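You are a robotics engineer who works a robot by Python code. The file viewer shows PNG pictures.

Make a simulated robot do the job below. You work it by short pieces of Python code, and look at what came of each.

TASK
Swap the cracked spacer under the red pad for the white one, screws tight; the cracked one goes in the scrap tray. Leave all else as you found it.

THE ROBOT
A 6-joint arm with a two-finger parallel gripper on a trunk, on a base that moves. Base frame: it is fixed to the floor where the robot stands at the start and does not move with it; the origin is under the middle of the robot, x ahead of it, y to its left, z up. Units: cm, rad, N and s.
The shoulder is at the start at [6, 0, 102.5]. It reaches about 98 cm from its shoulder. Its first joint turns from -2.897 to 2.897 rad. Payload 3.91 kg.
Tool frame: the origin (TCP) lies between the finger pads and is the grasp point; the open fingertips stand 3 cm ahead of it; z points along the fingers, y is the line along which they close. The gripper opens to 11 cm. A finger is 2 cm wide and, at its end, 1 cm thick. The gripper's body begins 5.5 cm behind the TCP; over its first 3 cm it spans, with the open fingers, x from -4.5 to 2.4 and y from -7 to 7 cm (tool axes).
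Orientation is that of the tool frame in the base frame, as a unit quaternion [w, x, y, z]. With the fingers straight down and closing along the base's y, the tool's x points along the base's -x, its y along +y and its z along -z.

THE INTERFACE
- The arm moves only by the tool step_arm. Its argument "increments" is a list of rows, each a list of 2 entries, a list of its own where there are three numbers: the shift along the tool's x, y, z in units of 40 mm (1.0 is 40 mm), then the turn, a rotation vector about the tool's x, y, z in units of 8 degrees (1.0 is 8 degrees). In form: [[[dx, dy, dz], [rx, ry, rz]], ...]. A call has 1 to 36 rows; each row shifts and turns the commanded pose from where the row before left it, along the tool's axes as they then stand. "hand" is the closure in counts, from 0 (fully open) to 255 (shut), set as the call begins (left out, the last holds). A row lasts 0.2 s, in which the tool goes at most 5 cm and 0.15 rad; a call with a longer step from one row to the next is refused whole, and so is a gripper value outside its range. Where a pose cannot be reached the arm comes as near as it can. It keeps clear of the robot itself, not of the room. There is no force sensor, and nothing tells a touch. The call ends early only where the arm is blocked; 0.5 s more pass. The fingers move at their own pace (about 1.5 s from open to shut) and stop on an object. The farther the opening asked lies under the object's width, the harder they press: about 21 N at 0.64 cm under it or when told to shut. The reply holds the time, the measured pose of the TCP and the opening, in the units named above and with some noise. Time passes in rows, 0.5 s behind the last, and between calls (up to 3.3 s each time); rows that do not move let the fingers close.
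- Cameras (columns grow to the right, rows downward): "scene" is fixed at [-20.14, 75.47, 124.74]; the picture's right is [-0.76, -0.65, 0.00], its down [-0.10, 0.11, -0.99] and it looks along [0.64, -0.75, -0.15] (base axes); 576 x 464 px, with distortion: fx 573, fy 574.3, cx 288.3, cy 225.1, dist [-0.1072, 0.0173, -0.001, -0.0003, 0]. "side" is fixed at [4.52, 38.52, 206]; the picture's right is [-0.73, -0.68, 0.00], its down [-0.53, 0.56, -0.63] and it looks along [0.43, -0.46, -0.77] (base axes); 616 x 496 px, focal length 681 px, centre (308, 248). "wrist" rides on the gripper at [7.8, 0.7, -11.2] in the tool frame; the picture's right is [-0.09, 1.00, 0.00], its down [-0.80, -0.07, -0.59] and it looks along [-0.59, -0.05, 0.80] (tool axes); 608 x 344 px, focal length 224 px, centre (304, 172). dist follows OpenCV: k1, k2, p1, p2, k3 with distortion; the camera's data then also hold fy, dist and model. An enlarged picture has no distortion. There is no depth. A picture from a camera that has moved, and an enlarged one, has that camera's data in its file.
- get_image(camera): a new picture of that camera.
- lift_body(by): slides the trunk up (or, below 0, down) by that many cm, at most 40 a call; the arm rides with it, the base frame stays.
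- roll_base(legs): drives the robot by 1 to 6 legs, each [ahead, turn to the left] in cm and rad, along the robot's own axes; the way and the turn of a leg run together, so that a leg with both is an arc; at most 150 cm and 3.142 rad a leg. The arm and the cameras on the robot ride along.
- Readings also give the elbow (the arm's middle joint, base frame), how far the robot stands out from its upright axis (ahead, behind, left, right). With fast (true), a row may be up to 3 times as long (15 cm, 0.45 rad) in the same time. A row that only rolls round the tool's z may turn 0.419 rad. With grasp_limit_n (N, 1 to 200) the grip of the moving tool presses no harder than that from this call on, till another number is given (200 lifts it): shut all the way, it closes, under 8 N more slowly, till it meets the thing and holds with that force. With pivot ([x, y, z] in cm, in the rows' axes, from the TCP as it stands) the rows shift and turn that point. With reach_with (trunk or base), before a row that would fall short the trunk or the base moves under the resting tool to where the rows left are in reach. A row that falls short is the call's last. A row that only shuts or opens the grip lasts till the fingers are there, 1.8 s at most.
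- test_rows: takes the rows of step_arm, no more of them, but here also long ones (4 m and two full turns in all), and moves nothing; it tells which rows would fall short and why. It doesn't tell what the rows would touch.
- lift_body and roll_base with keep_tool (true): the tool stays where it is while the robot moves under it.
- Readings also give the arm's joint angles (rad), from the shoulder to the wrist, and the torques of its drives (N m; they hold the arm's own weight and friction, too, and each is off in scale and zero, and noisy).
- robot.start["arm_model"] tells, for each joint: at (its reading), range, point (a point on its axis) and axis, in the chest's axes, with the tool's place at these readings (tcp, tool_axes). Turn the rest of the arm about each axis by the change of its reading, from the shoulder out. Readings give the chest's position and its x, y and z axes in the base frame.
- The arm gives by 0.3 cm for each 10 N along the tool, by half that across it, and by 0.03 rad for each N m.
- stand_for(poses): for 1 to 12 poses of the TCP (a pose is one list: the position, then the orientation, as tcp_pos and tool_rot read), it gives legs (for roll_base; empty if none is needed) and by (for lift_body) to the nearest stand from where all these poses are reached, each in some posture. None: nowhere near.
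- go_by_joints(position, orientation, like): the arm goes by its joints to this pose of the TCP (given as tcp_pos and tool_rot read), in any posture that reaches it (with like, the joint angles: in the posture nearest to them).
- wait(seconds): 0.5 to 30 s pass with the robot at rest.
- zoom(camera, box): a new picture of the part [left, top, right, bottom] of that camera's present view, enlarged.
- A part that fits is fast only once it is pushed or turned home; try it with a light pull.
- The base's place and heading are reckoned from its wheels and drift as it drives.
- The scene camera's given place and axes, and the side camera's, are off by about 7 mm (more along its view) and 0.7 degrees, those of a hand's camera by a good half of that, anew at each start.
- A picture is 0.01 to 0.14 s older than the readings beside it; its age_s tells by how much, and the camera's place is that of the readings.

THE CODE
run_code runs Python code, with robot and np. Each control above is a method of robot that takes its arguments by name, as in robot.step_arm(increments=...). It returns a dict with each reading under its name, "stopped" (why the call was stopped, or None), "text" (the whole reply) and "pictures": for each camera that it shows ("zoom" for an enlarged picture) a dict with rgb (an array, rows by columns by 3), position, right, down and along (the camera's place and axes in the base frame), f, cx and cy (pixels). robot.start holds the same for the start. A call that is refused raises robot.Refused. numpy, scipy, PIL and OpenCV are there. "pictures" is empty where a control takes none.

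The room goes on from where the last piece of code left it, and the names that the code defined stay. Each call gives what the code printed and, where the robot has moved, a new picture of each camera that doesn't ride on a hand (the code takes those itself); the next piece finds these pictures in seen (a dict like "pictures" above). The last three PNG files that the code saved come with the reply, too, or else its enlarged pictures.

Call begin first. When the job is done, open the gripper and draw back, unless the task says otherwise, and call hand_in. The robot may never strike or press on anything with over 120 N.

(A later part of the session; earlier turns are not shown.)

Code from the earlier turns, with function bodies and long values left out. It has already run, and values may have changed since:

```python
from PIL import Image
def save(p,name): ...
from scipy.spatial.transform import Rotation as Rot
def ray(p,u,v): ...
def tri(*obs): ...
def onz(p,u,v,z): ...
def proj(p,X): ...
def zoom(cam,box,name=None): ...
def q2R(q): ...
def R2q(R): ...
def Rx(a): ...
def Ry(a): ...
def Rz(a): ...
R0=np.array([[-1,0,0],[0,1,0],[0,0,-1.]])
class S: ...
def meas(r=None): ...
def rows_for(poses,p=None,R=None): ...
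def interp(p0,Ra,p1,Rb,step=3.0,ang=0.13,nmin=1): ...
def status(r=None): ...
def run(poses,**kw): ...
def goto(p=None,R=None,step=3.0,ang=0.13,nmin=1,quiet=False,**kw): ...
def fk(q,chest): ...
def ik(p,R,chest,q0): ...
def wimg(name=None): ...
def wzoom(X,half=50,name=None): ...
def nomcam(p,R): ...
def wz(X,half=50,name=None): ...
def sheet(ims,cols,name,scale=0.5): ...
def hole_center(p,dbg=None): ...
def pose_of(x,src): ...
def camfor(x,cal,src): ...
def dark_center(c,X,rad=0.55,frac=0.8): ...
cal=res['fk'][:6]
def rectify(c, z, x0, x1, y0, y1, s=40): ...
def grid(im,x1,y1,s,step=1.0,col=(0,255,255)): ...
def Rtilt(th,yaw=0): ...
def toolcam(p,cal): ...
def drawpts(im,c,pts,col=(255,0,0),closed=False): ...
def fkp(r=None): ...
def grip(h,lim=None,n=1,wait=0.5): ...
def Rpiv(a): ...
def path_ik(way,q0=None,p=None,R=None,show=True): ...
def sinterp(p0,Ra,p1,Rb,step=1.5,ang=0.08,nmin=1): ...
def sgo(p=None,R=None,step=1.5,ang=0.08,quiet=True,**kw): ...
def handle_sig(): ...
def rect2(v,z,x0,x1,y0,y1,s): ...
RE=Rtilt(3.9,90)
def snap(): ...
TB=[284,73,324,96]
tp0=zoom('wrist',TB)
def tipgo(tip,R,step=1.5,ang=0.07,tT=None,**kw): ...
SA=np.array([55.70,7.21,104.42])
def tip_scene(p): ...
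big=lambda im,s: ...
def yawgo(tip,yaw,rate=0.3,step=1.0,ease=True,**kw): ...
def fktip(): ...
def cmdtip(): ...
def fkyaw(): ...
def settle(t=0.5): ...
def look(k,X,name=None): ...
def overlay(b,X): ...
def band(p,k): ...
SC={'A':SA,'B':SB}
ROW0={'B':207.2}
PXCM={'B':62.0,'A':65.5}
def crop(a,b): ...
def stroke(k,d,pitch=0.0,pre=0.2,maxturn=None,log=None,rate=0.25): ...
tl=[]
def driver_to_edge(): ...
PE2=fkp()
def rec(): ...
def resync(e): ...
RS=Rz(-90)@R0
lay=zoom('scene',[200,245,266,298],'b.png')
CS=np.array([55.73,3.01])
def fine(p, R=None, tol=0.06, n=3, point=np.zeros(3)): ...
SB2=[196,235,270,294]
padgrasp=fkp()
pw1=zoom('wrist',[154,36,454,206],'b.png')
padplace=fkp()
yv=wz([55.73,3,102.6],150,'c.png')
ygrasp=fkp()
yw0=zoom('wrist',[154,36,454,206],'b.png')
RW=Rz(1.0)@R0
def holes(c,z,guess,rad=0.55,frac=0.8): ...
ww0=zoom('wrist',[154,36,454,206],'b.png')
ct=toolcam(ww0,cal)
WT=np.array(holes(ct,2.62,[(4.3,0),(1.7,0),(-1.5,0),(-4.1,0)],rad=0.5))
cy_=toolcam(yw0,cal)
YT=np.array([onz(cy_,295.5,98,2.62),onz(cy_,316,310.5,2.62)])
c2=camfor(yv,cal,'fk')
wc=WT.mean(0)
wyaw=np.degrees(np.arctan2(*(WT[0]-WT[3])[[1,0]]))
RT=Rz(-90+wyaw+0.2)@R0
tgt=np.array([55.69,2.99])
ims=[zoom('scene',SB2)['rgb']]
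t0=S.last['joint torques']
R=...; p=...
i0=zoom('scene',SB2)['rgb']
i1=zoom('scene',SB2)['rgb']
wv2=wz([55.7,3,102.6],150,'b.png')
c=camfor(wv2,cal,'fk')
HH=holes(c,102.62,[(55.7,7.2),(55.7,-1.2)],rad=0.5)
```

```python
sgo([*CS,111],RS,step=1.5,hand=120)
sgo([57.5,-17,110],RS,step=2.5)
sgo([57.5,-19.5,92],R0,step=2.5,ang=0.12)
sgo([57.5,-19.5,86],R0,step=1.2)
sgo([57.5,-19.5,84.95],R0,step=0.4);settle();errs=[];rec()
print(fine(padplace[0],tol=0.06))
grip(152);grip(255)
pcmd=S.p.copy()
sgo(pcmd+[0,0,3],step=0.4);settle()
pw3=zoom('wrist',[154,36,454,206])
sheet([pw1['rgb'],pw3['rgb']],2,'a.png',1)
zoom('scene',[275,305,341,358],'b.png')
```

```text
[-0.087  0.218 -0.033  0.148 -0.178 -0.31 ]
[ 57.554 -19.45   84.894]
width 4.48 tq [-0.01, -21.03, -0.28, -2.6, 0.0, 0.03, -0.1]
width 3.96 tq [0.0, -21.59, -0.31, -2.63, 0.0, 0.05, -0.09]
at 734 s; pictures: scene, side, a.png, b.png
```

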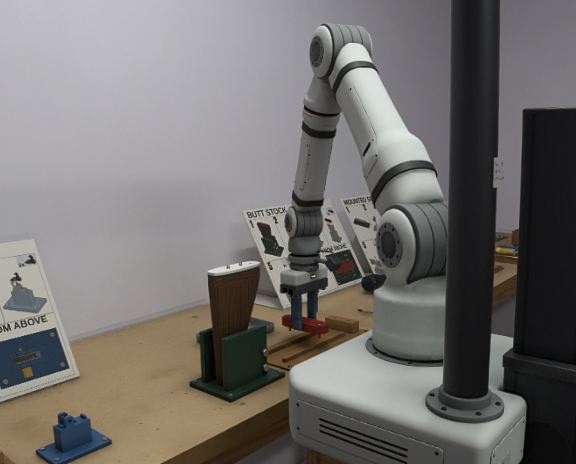

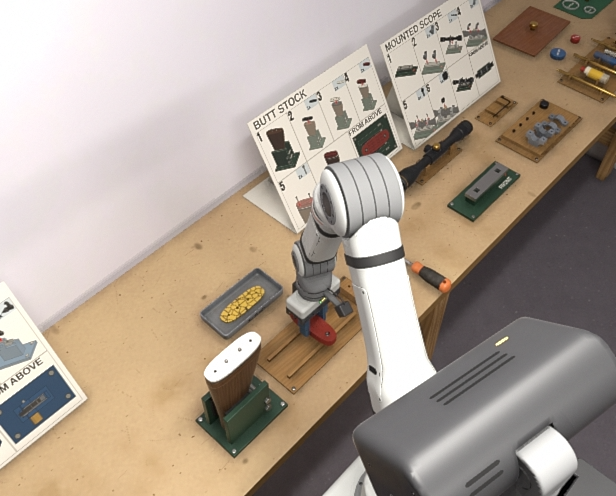

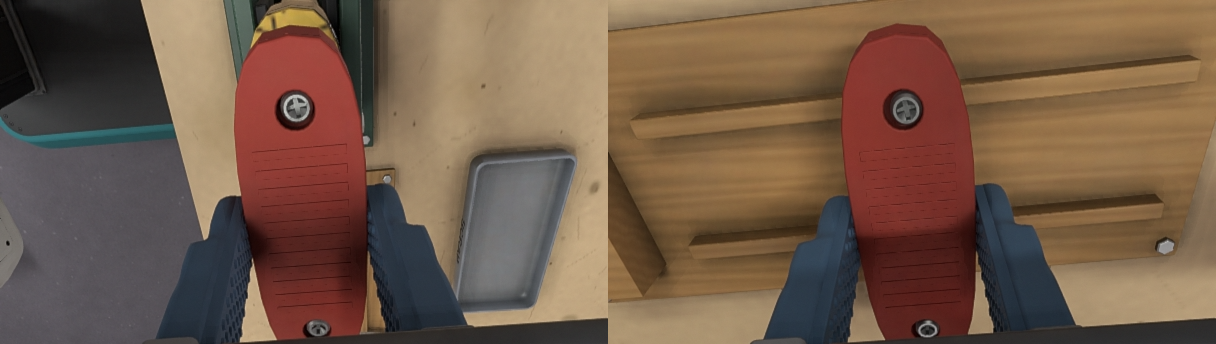

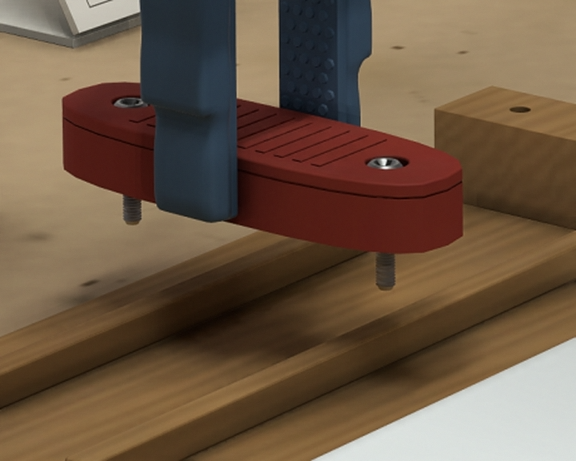

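```python
sgo([57.5,-19.5,95],R0,step=1.2)
sgo([57.5,-17,111],RS,step=1.5,ang=0.09)
RT=Rz(-90+0.1)@R0
sgo([*CS,111],RT,step=1.5)
sgo([55.69,3.0,107.8],RT,step=0.7);settle();errs=[];rec()
pw4=zoom('wrist',[264,70,334,110]);pw5=zoom('wrist',[274,180,344,220])
ct=toolcam(pw4,cal);h=hole_center(pw4);PA=onz(ct,*h[0],1.49);print(PA)
print('pad grasp',padgrasp[0],np.degrees(Rot.from_matrix(padgrasp[1]@RS.T).as_rotvec()),'now',fkp()[0],np.degrees(Rot.from_matrix(fkp()[1]@RS.T).as_rotvec()))
zoom('scene',SB2,'a.png');zoom('side',[196,318,270,378],'c.png');sheet([pw4['rgb'],pw5['rgb']],2,'b.png',1)
```

```text
[ 0.014  0.109  0.005  0.305 -0.068 -0.15 ]
[ 4.145 -0.05   1.49 ]
pad grasp [ 55.679   3.073 105.911] [0.196 0.096 0.13 ] now [ 55.704   3.109 107.805] [ 0.305 -0.068 -0.05 ]
at 746 s; pictures: scene, side, a.png, c.png, b.png
```

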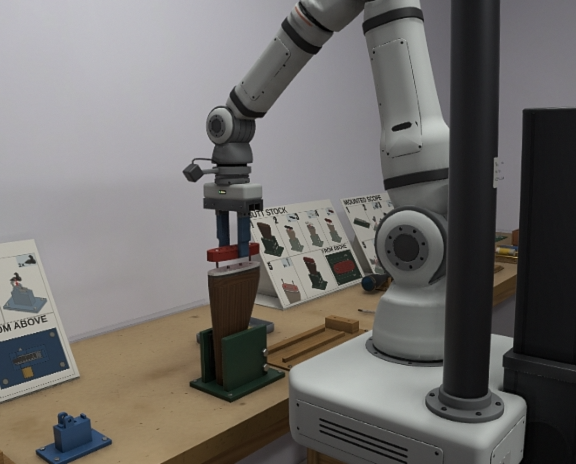

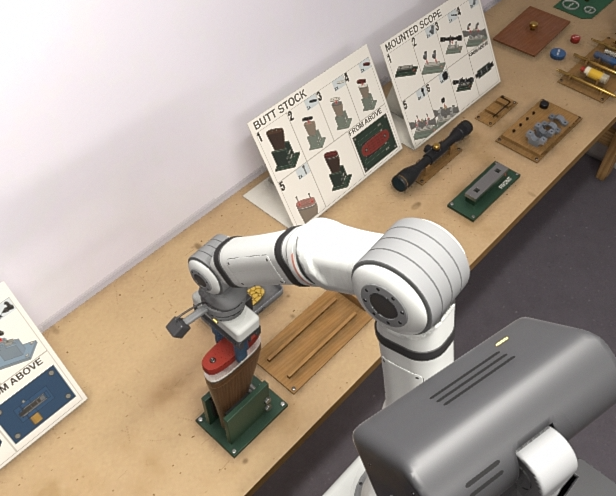

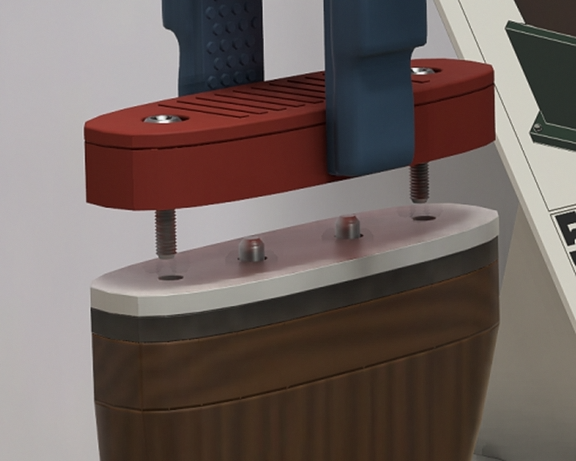

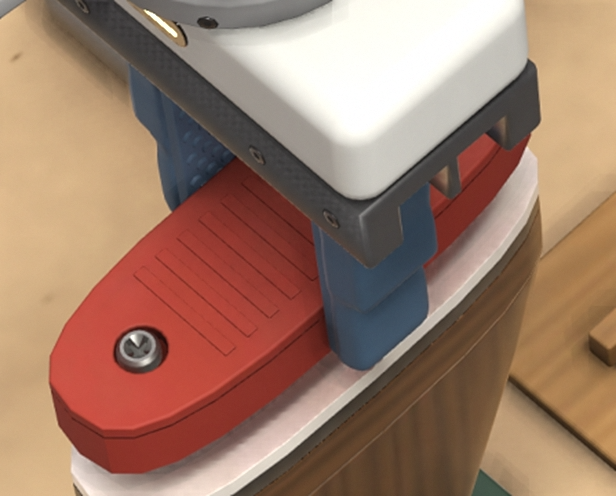

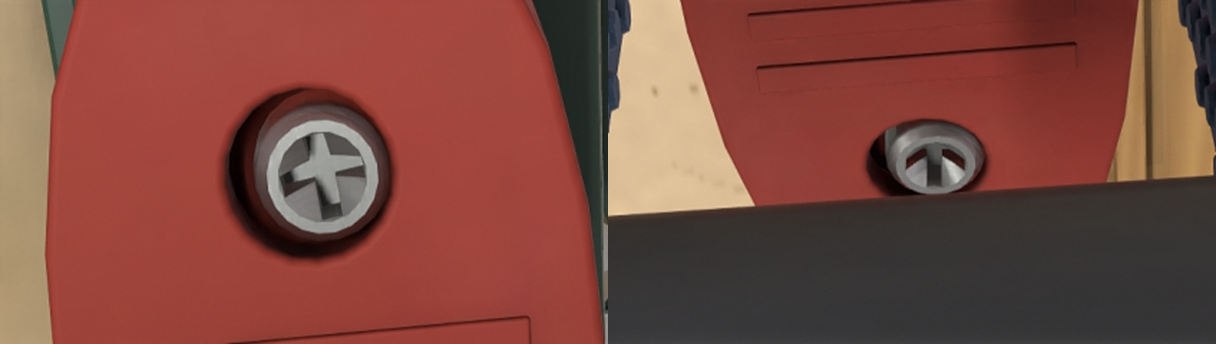

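```python
tgt=np.array([55.68,3.04])
ims=[];t0=S.last['joint torques'];print(t0)
for z in (107.55,107.35,107.15,106.9):
    p,R=fkp();e=tgt-p[:2];d=np.r_[0.6*e,z-S.p[2]]
    goto(S.p+d,quiet=True,nmin=2);settle();p,R=fkp();tq=S.last['joint torques'];print(z,p,tq,S.last['width']);ims.append(zoom('scene',SB2)['rgb'])
    if tq[1]>t0[1]+1.3: print('contact');break
sheet(ims[-4:],2,'a.png',1)
```

```text
[-0.01, -12.43, -0.27, -5.43, 0.02, 0.03, -0.1]
107.55 [ 55.641   2.956 107.581] [-0.05, -12.48, -0.25, -5.43, 0.01, 0.03, -0.1] 3.96
107.35 [ 55.67    3.142 107.338] [-0.01, -12.55, -0.24, -5.34, 0.01, 0.03, -0.11] 3.96
107.15 [ 55.628   3.138 107.072] [-0.04, -12.88, -0.24, -5.34, 0.01, 0.04, -0.1] 3.96
106.9 [ 55.782   3.113 106.947] [-0.02, -12.82, -0.18, -5.24, 0.02, 0.02, -0.1] 3.96
at 751 s; pictures: scene, side, a.png
```

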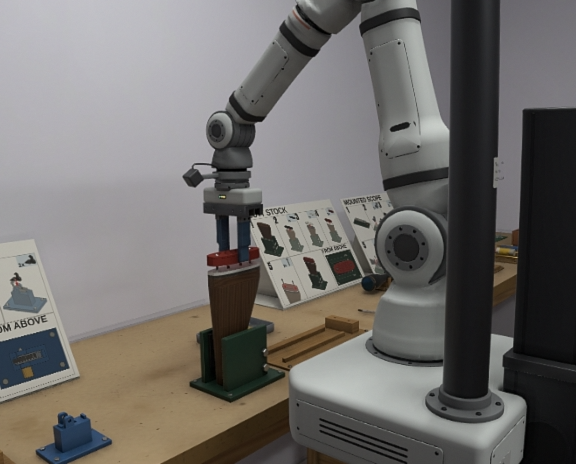

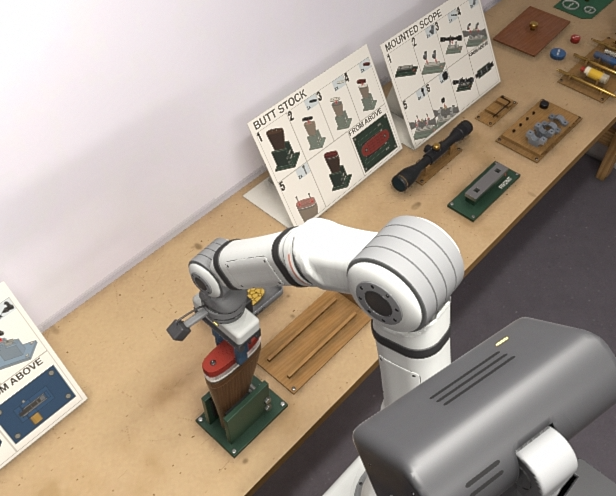

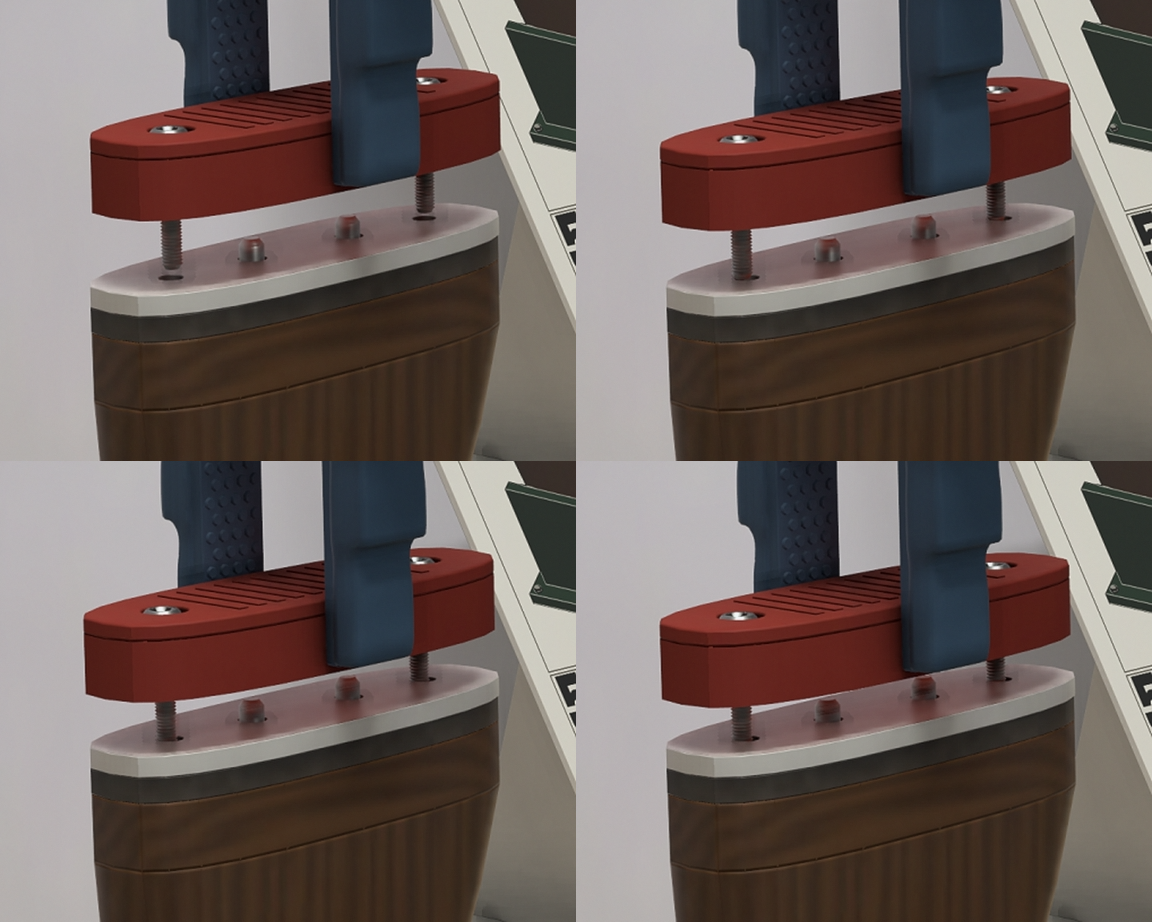

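```python
tgt=np.array([55.69,3.03])
goto(S.p+[-0.04,-0.05,0],quiet=True)
ims=[]
for z in (106.65,106.45,106.25,106.05,105.9,105.8,105.7):
    p,R=fkp();e=tgt-p[:2];d=np.r_[0.3*e,z-S.p[2]]
    goto(S.p+d,quiet=True,nmin=2);settle();p,R=fkp();tq=S.last['joint torques'];print(z,p,tq,S.last['width']);ims.append(zoom('scene',SB2)['rgb'])
    if tq[1]>t0[1]+1.2 or tq[3]>t0[3]+1.3: print('contact');break
sheet(ims[-4:],2,'a.png',1)
```

```text
106.65 [ 55.668   2.956 106.667] [-0.03, -12.74, -0.34, -5.38, 0.02, 0.04, -0.1] 3.96
106.45 [ 55.67    2.955 106.469] [0.0, -12.81, -0.2, -5.25, 0.01, 0.03, -0.09] 3.96
106.25 [ 55.59    2.949 106.279] [0.12, -12.6, -0.26, -4.84, 0.02, 0.25, -0.09] 3.98
106.05 [ 55.701   3.001 106.227] [0.15, -11.24, -0.22, -4.35, 0.02, 0.03, -0.1] 3.98
105.9 [ 55.701   3.075 105.919] [-0.2, -12.44, -0.28, -5.01, -0.04, 0.02, -0.07] 3.98
105.8 [ 55.701   3.075 105.919] [0.03, -12.49, -0.29, -4.97, 0.03, -0.01, -0.11] 3.98
105.7 [ 55.743   3.013 105.882] [0.24, -11.36, -0.18, -4.43, 0.03, -0.06, -0.11] 3.98
at 760 s; pictures: scene, side, a.png
```

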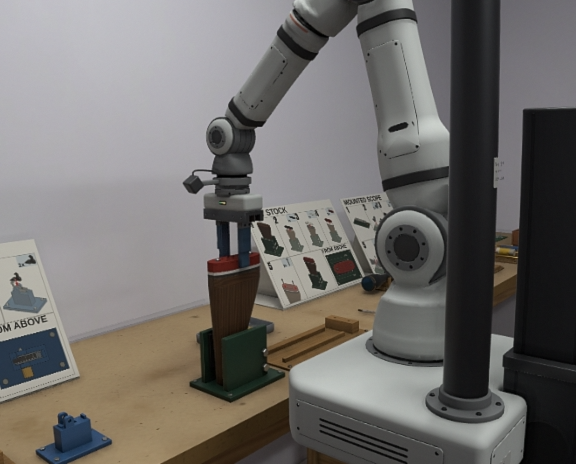

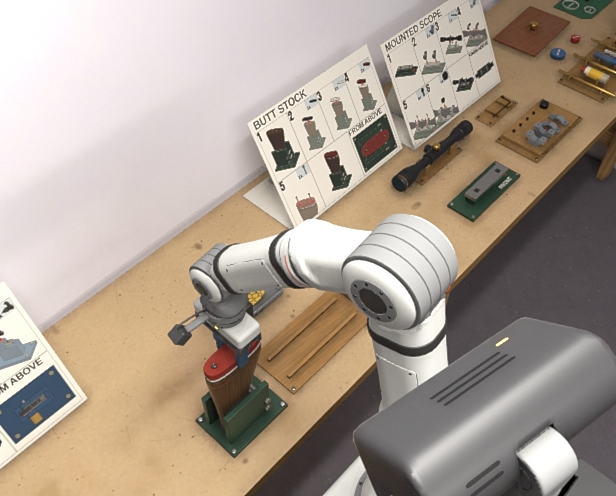

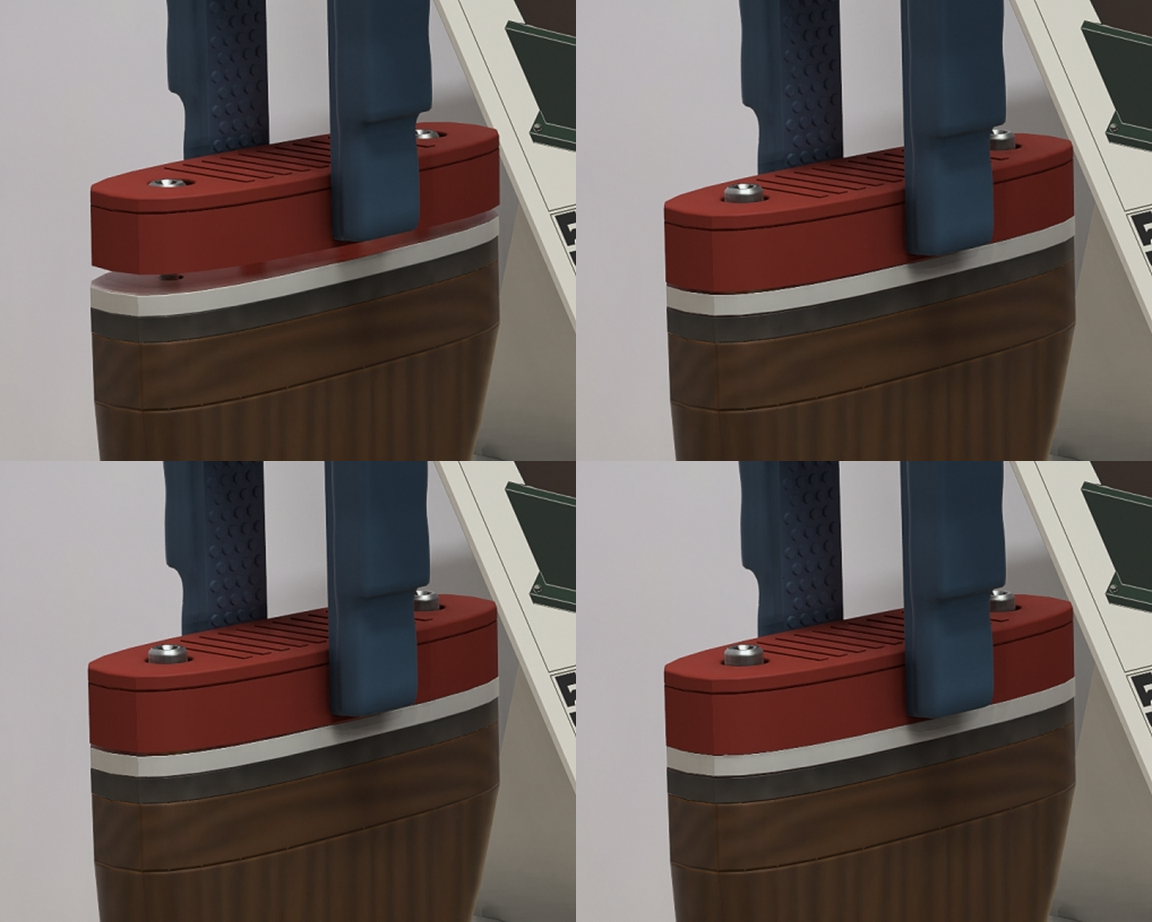

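```python
grip(148);grip(120)
sgo(S.p+[0,0,4],step=1.0)
lay2=zoom('scene',[200,245,266,298]);sheet([lay['rgb'],lay2['rgb']],2,'a.png',1)
ov=[];sv={}
for k in 'AB':
    X=SC[k];sgo([X[0],X[1]-6.0,109.5],RS,step=2);settle()
    v=wz(X+[0,0,0.39],16);sv[k]=v;ov.append(overlay(v,X+[0,0,0.39]))
sheet(ov,2,'b.png',1)
```

```text
width 4.66 tq [-0.14, -12.68, -0.28, -4.93, 0.01, 0.01, -0.11]
width 5.87 tq [-0.03, -12.64, -0.16, -4.89, 0.02, 0.05, -0.12]
at 767 s; pictures: scene, side, a.png, b.png
```

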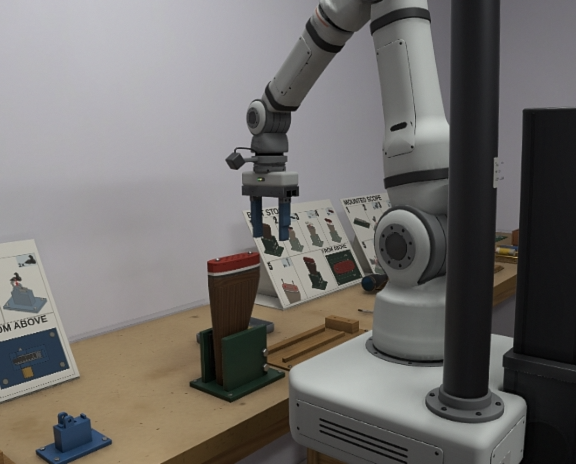

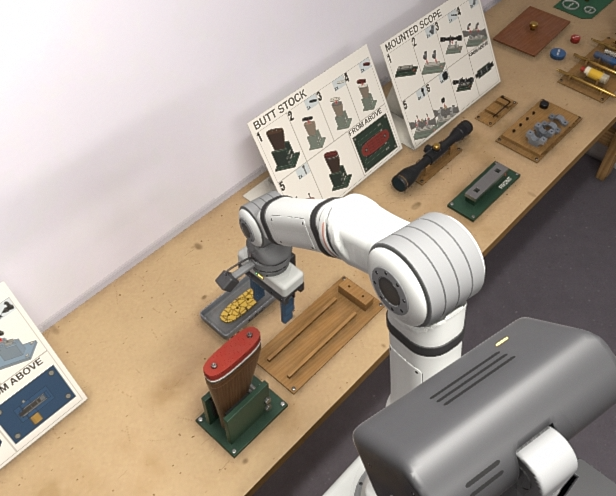

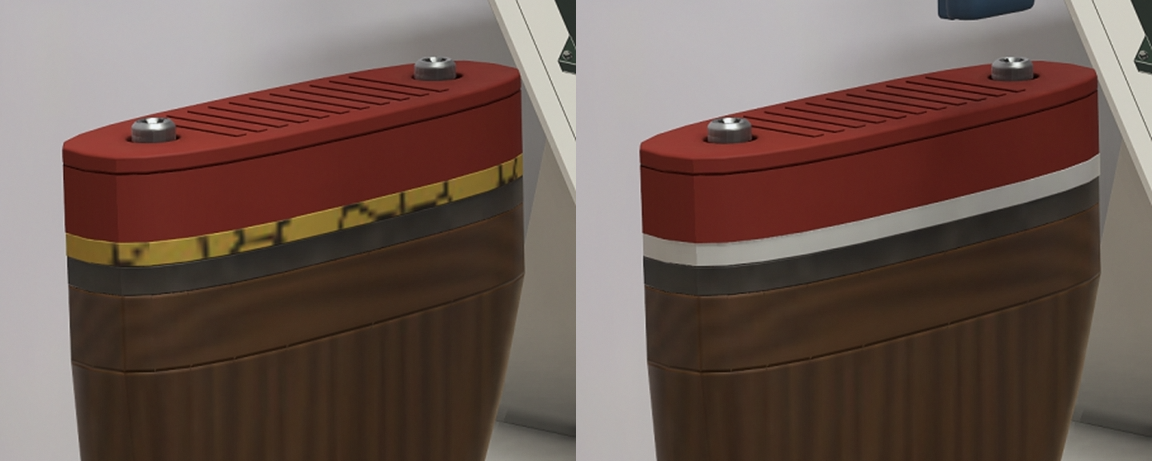

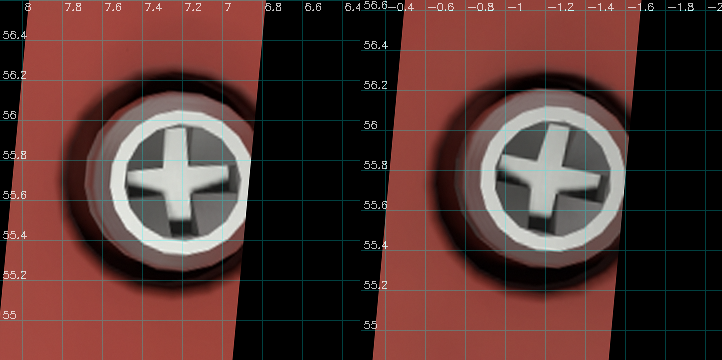

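```python
S.cross={'A':4.0,'B':79.0}
sgo([56,-14,113],RS,step=2.5,hand=130)
sgo([54,-35,108],RS,step=3);errs=[];rec()
sgo([50,-48,100],Rtilt(90,90),step=3,ang=0.13);rec()
pe,Re=PE2;print(pe,np.degrees(Rot.from_matrix(Re@RE.T).as_rotvec()))
RE2=Rz(-0.7)@RE
sgo([44,pe[1],92],RE2,step=2.5,ang=0.12);rec()
sgo([44,pe[1],85],RE2);rec()
resync(np.mean(errs[2:],0))
sgo([44.3,pe[1],81.85],RE2,step=1)
sgo([46.0,pe[1],81.76],RE2,step=0.7);settle();rec()
h1=wz([50,-50,81.6],130)
ct=toolcam(h1,cal);im=h1['rgb'].copy();drawpts(im,ct,[[0,0,-3.4],[0,0,17.7]],(0,255,0));Image.fromarray(im).save('a.png')
zoom('side',[370,220,473,303],'b.png')
sheet([tp0['rgb'],zoom('wrist',TB)['rgb']],2,'c.png',1)
```

```text
[-0.261  0.036 -0.156  0.115 -0.083  0.003]
[-0.199  0.215 -0.133  0.333  0.056 -0.018]
[ 45.967 -49.724  81.721] [ 0.145 -0.065 -0.775]
[-0.264  0.189 -0.11   0.26   0.209 -0.108]
[-0.273  0.28  -0.243  0.321  0.259 -0.088]
[ 0.156  0.121 -0.055 -0.024 -0.079  0.004]
at 783 s; pictures: scene, side, a.png, b.png, c.png
```

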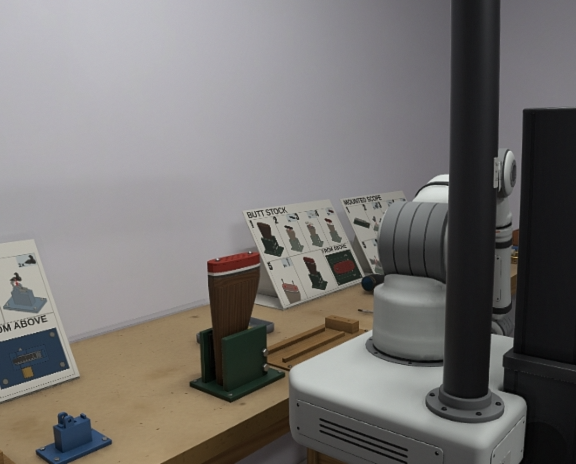

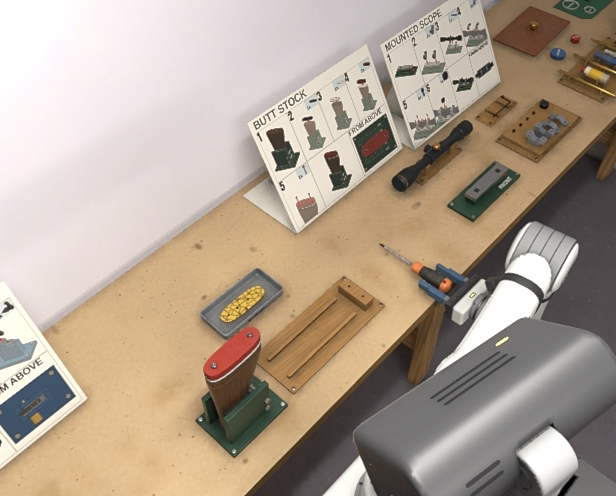

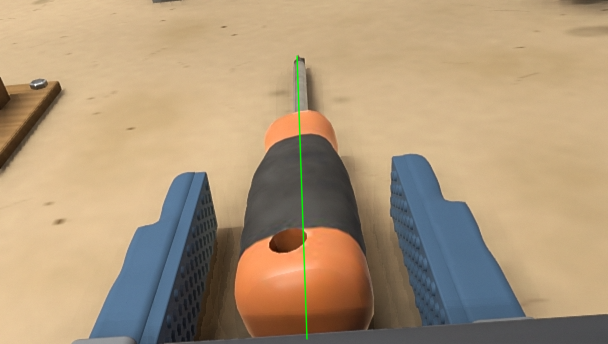

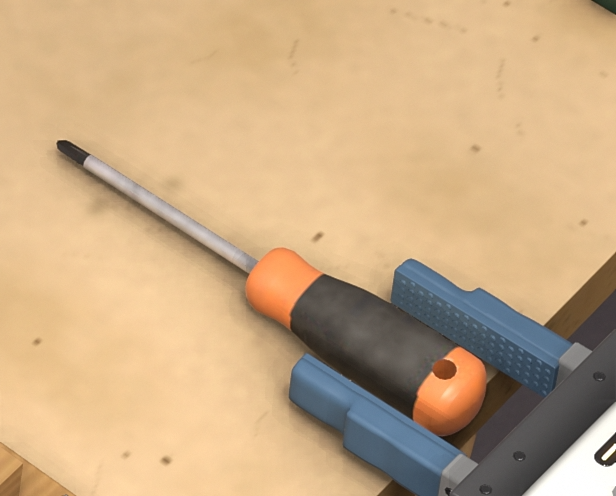

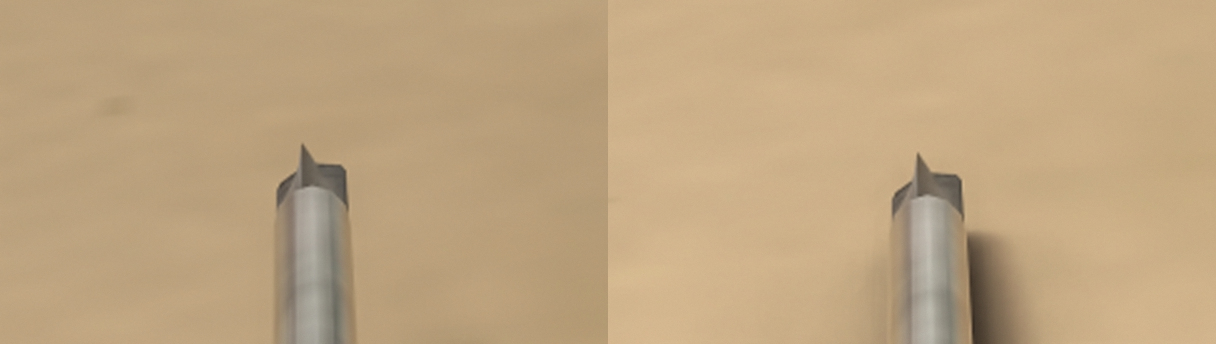

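```python
goto(S.p+[-0.15,-0.1,0.02],quiet=True);settle();print(fkp()[0])
grip(160);grip(255)
fr=[zoom('wrist',TB)['rgb']]
pE=S.p.copy()
sgo(pE+[0,0,1.5],step=0.5);settle(3);fr.append(zoom('wrist',TB)['rgb'])
goto(pE+[0,0,3.5],quiet=True);goto(pE+[0,0,1.5],quiet=True);settle(1);fr.append(zoom('wrist',TB)['rgb']);print(S.last['width'])
sheet([tp0['rgb']]+fr,2,'a.png',0.8)
```

```text
[ 45.979 -49.778  81.833]
width 4.09 tq [-0.03, -27.1, -0.29, -1.99, 0.15, 1.35, -0.1]
width 3.3 tq [-0.14, -26.72, -0.22, -1.79, 0.11, 1.21, -0.1]
3.3
at 794 s; pictures: scene, side, a.png
```

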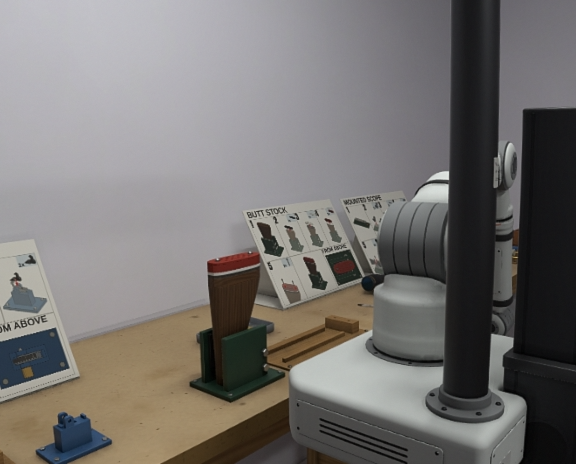

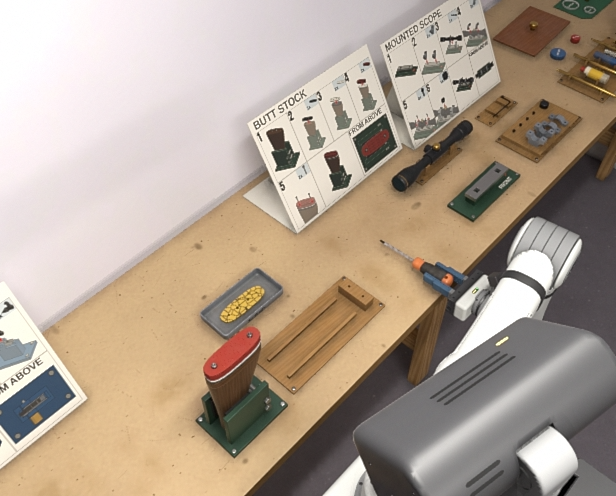

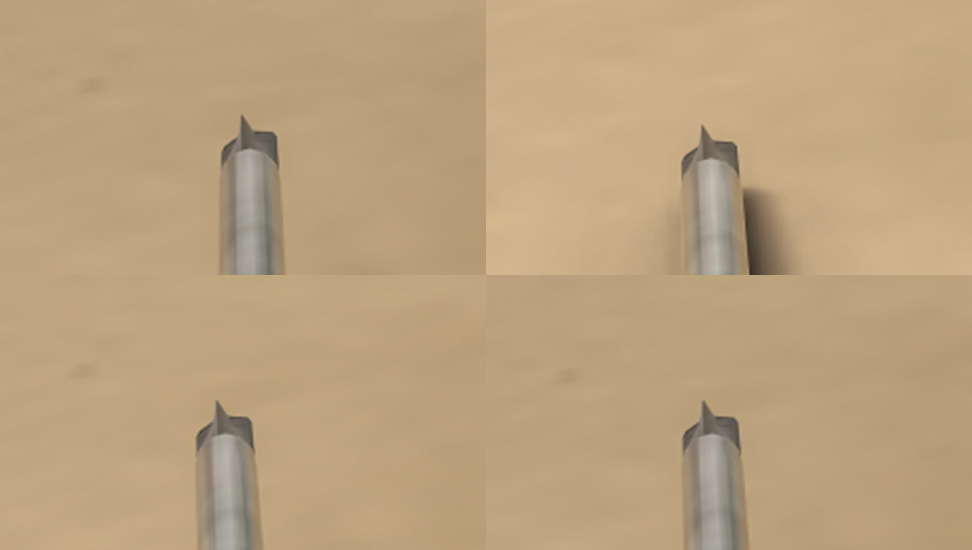

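```python
tp1=zoom('wrist',TB)
ct=toolcam(tp0,cal);dT=onz(ct,280.5,189.5,17.5)-onz(ct,311.5,175.5,17.5);print(dT)
tipT=np.array([dT[0],dT[1],17.7])
sgo(pE+[0,0,5.3])
tipgo([62,-49,85],Rtilt(45,90));tipgo([58,-47,85],Rtilt(90,90));errs=[];rec()
tipgo([58,-47,85],Rz(-90)@R0,ang=0.12);rec()
tipgo([60,-30,92],R0,step=2,ang=0.12);rec()
tipgo([60,-16,108],R0,step=2);rec()
tipgo([SA[0],SA[1],108],R0,step=1.5);rec()
resync(np.mean(errs[2:],0))
S.yaw=0.0
yawgo([SA[0],SA[1],106],0,rate=0.14)
fr=[]
for y in (0,90,170):
    yawgo([SA[0],SA[1],106],y,rate=0.14);settle();a,b=look('A',SA+[0,0,.39]);print(y,fktip(),np.round(band(a,'A'),1));fr.append(crop(a,b))
sheet(fr,3,'a.png',1);sheet([tp1['rgb'],zoom('wrist',TB)['rgb']],2,'b.png',1)
```

```text
[-0.089 -0.267  0.   ]
[-0.089  0.188  0.078 -0.379 -0.314 -0.023]
[ 0.028  0.104  0.078 -0.271 -0.354 -0.13 ]
[-0.045  0.115  0.095 -0.199 -0.11  -0.111]
[ 0.006  0.151  0.012 -0.178 -0.152 -0.205]
[-0.086  0.149 -0.044 -0.243 -0.203 -0.108]
0 [ 55.642   7.202 106.004] [105.9 279. ]
90 [ 55.671   7.186 105.857] [112.2 283.5]
170 [ 55.638   7.276 105.928] [109.6 278. ]
at 824 s; pictures: scene, side, a.png, b.png
```

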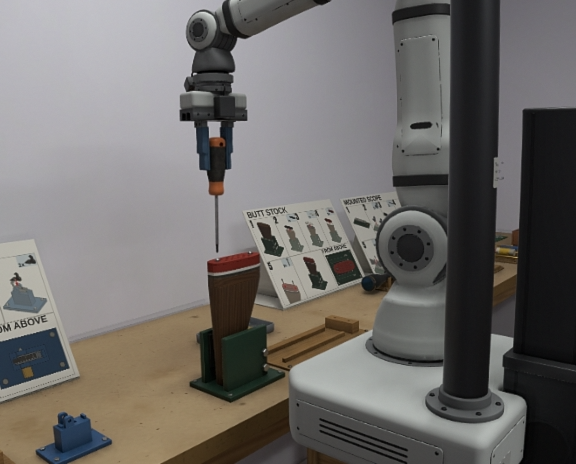

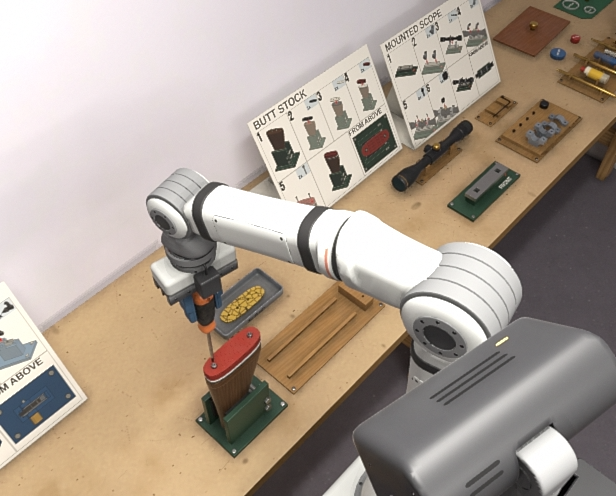

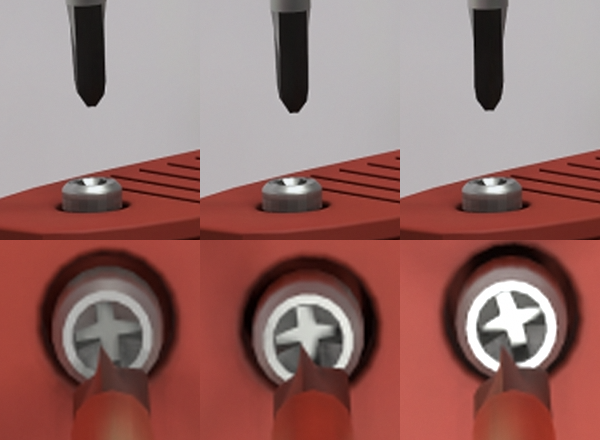

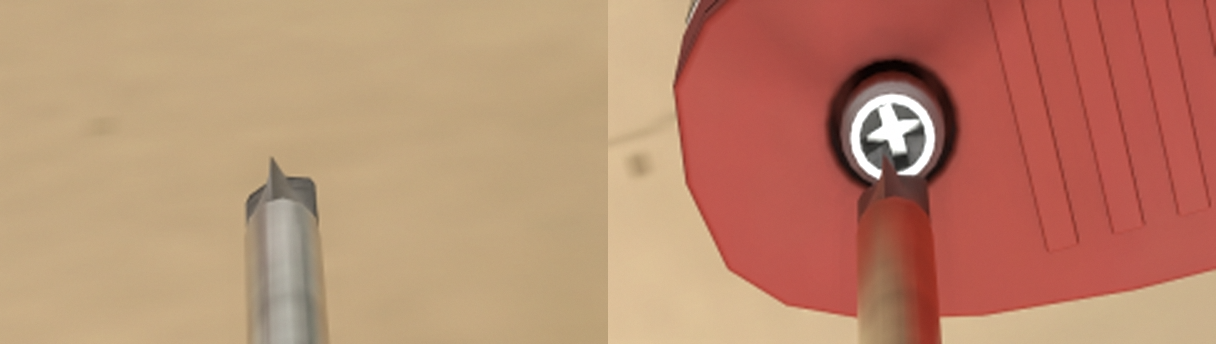

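```python
tipT=np.array([-0.07,-0.24,17.755])
S.corr={'A':np.array([0.02,0.0]),'B':np.array([0.02,-0.02])}
S.rise={'A':0.388,'B':0.391}
def seat(k,d,pre,log,y0=None):
    X=SC[k];q1=np.degrees(S.last['joint angles'][0]);lo,hi=-166-q1,166-q1
    base=S.cross[k]-S.off
    if y0 is None: y0=base+90*np.ceil((lo-base)/90) if d>0 else base+90*np.floor((hi-base)/90)
    top=X[2]+S.rise[k];xy=X[:2]+S.corr[k]
    yawgo([*xy,top+1.0],y0,rate=0.145);settle()
    yawgo([*xy,top+0.25],y0,step=0.4);settle()
    e=fktip()[:2]-X[:2]
    if np.abs(e).max()>0.07: xy=xy-0.6*e
    log.append(crop(*look(k,X+[0,0,S.rise[k]])))
    z=top-0.44-pre
    yawgo([*xy,z],y0,step=0.2);settle()
    a,b=look(k,X+[0,0,S.rise[k]]);r0=(ROW0[k]-band(a,k)[0])/PXCM[k];log.append(crop(a,b))
    if r0-S.rise[k]>0.06:
        print('not seated',r0,S.rise[k],S.last['joint torques']);yawgo([*xy,top+1.0],y0,step=0.5);return None
    return y0,lo,hi,z,r0,e
def tstroke(k,log,pre=0.15,maxturn=None):
    X=SC[k];s=seat(k,-1,pre,log)
    if s is None: return False
    y0,lo,hi,z,r0,e=s;y1=lo if maxturn is None else max(lo,y0-maxturn);t0=S.last['joint torques']
    xy=X[:2]+S.corr[k]
    yawgo([*xy,z+0.07*(y1-y0)/360],y1,rate=0.14);settle()
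    a,b=look(k,X+[0,0,S.rise[k]]);r1=(ROW0[k]-band(a,k)[0])/PXCM[k];log.append(crop(a,b));t1=S.last['joint torques']
    print(k,'yaw %.0f->%.0f rise %.3f->%.3f per turn %.3f'%(y0,y1,r0,r1,(r1-r0)*360/(y1-y0)),'e',e,'tq',t0[1],t0[3],t1[1],t1[3],t1[6],'w',S.last['width'])
    S.rise[k]=r1;S.cross[k]=(y1+S.off+5)%90
    yawgo([*xy,X[2]+r1+1.3],y1,step=0.5);settle()
    log.append(crop(*look(k,X+[0,0,r1])));tl.append(zoom('wrist',TB)['rgb'][100:260,200:380])
    return True
log=[];tl=[]
tstroke('A',log)
sheet(log,4,'a.png',1);sheet([tp1['rgb'][100:260,200:380]]+tl,5,'b.png',1)
```

```text
A yaw 174->-156 rise 0.391->0.318 per turn 0.080 e [-0.004  0.12 ] tq -7.0 -4.44 -7.25 -4.25 -0.11 w 3.29
at 840 s; pictures: scene, side, a.png, b.png
```

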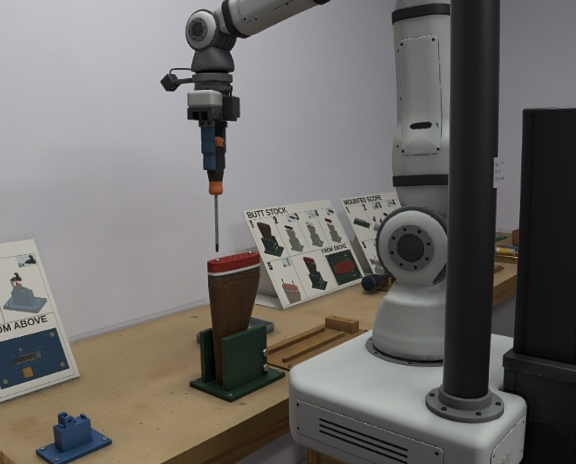

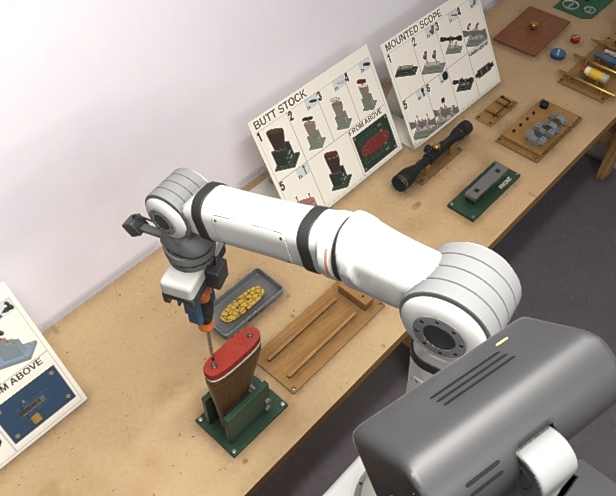

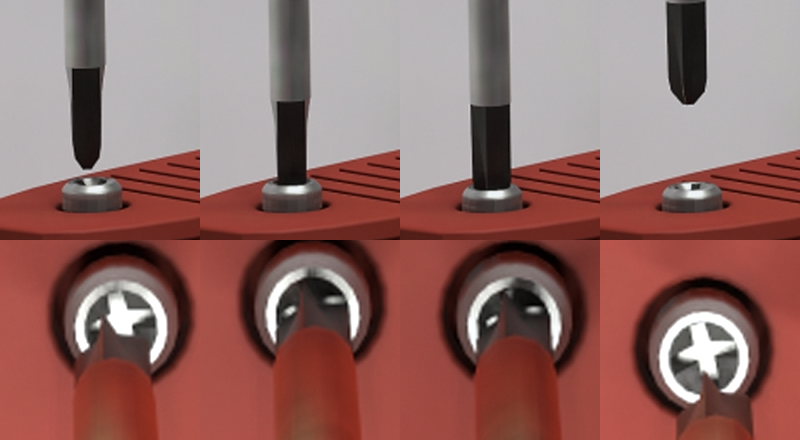

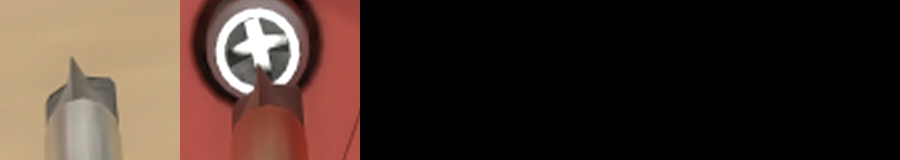

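```python
tipT=np.array([-0.13,-0.18,17.755])
def move_to_screw(k):
    t=cmdtip();yawgo([t[0],t[1],106.8],S.yaw)
    if S.yaw<-140: yawgo([t[0],t[1],106.8],-140,rate=0.14)
    if S.yaw>150: yawgo([t[0],t[1],106.8],150,rate=0.14)
    yawgo([SC[k][0],SC[k][1],106.8],S.yaw,step=1.2)
move_to_screw('B')
log=[];tl=[]
for i in range(2):
    r0=S.rise['B']
    if not tstroke('B',log) or r0-S.rise['B']<0.02: break
sheet(log,8,'a.png',0.75);sheet([tp1['rgb'][100:260,200:380]]+tl,5,'b.png',1)
```

```text
B yaw 160->-168 rise 0.390->0.325 per turn 0.071 e [-0.065  0.021] tq -6.58 -4.28 -6.99 -3.91 -0.1 w 3.29
B yaw 107->-168 rise 0.308->0.265 per turn 0.057 e [0.05  0.059] tq -5.6 -3.62 -7.05 -4.33 -0.12 w 3.29
at 888 s; pictures: scene, side, a.png, b.png
```

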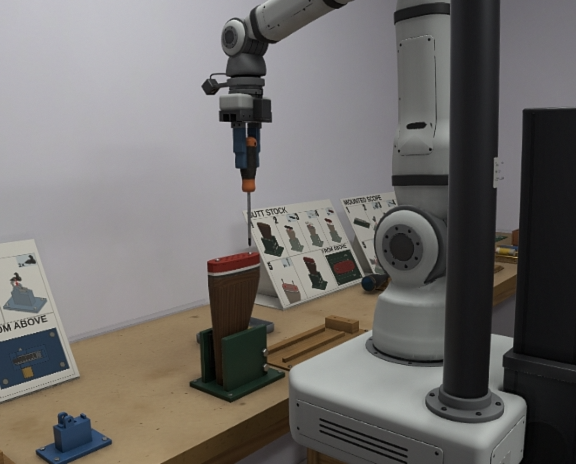

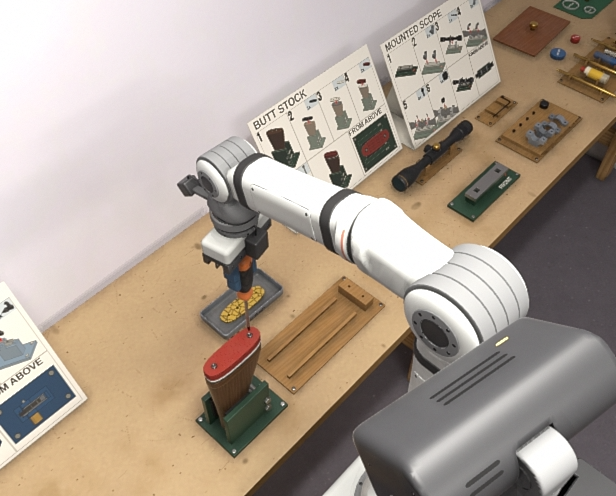

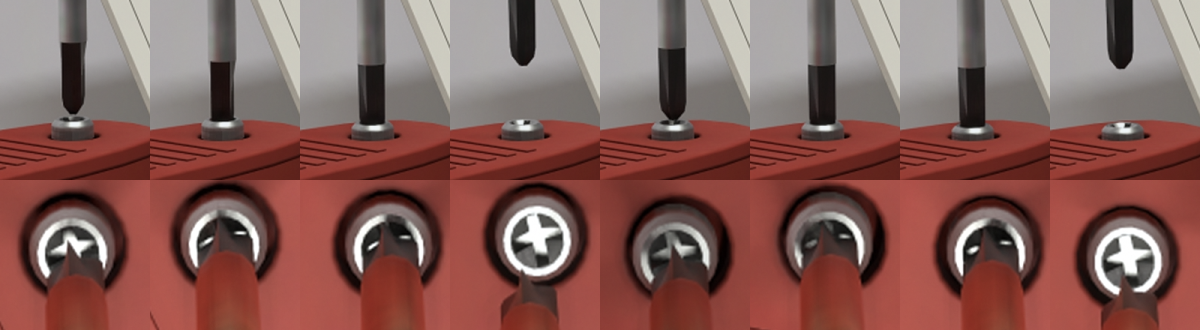

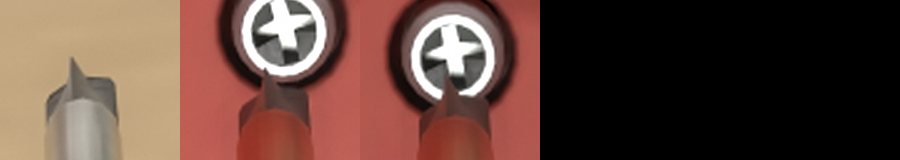

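```python
log=[];tl=[]
for i in range(5):
    r0=S.rise['B']
    if r0<0.085: break
    if not tstroke('B',log,pre=0.12) or r0-S.rise['B']<0.02: break
sheet(log,8,'a.png',0.75);sheet([tp1['rgb'][100:260,200:380]]+tl,5,'b.png',1)
```

```text
B yaw 107->-168 rise 0.253->0.208 per turn 0.058 e [ 0.016 -0.013] tq -6.77 -4.2 -7.94 -4.79 -0.09 w 3.31
B yaw 107->-168 rise 0.195->0.155 per turn 0.053 e [0.197 0.017] tq -6.76 -4.33 -8.35 -4.52 -0.1 w 3.29
not seated 0.41565311942956107 0.15468323483630336 [-0.12, -4.88, -0.26, -2.88, 0.02, -0.06, -0.11]
at 943 s; pictures: scene, side, a.png, b.png
```

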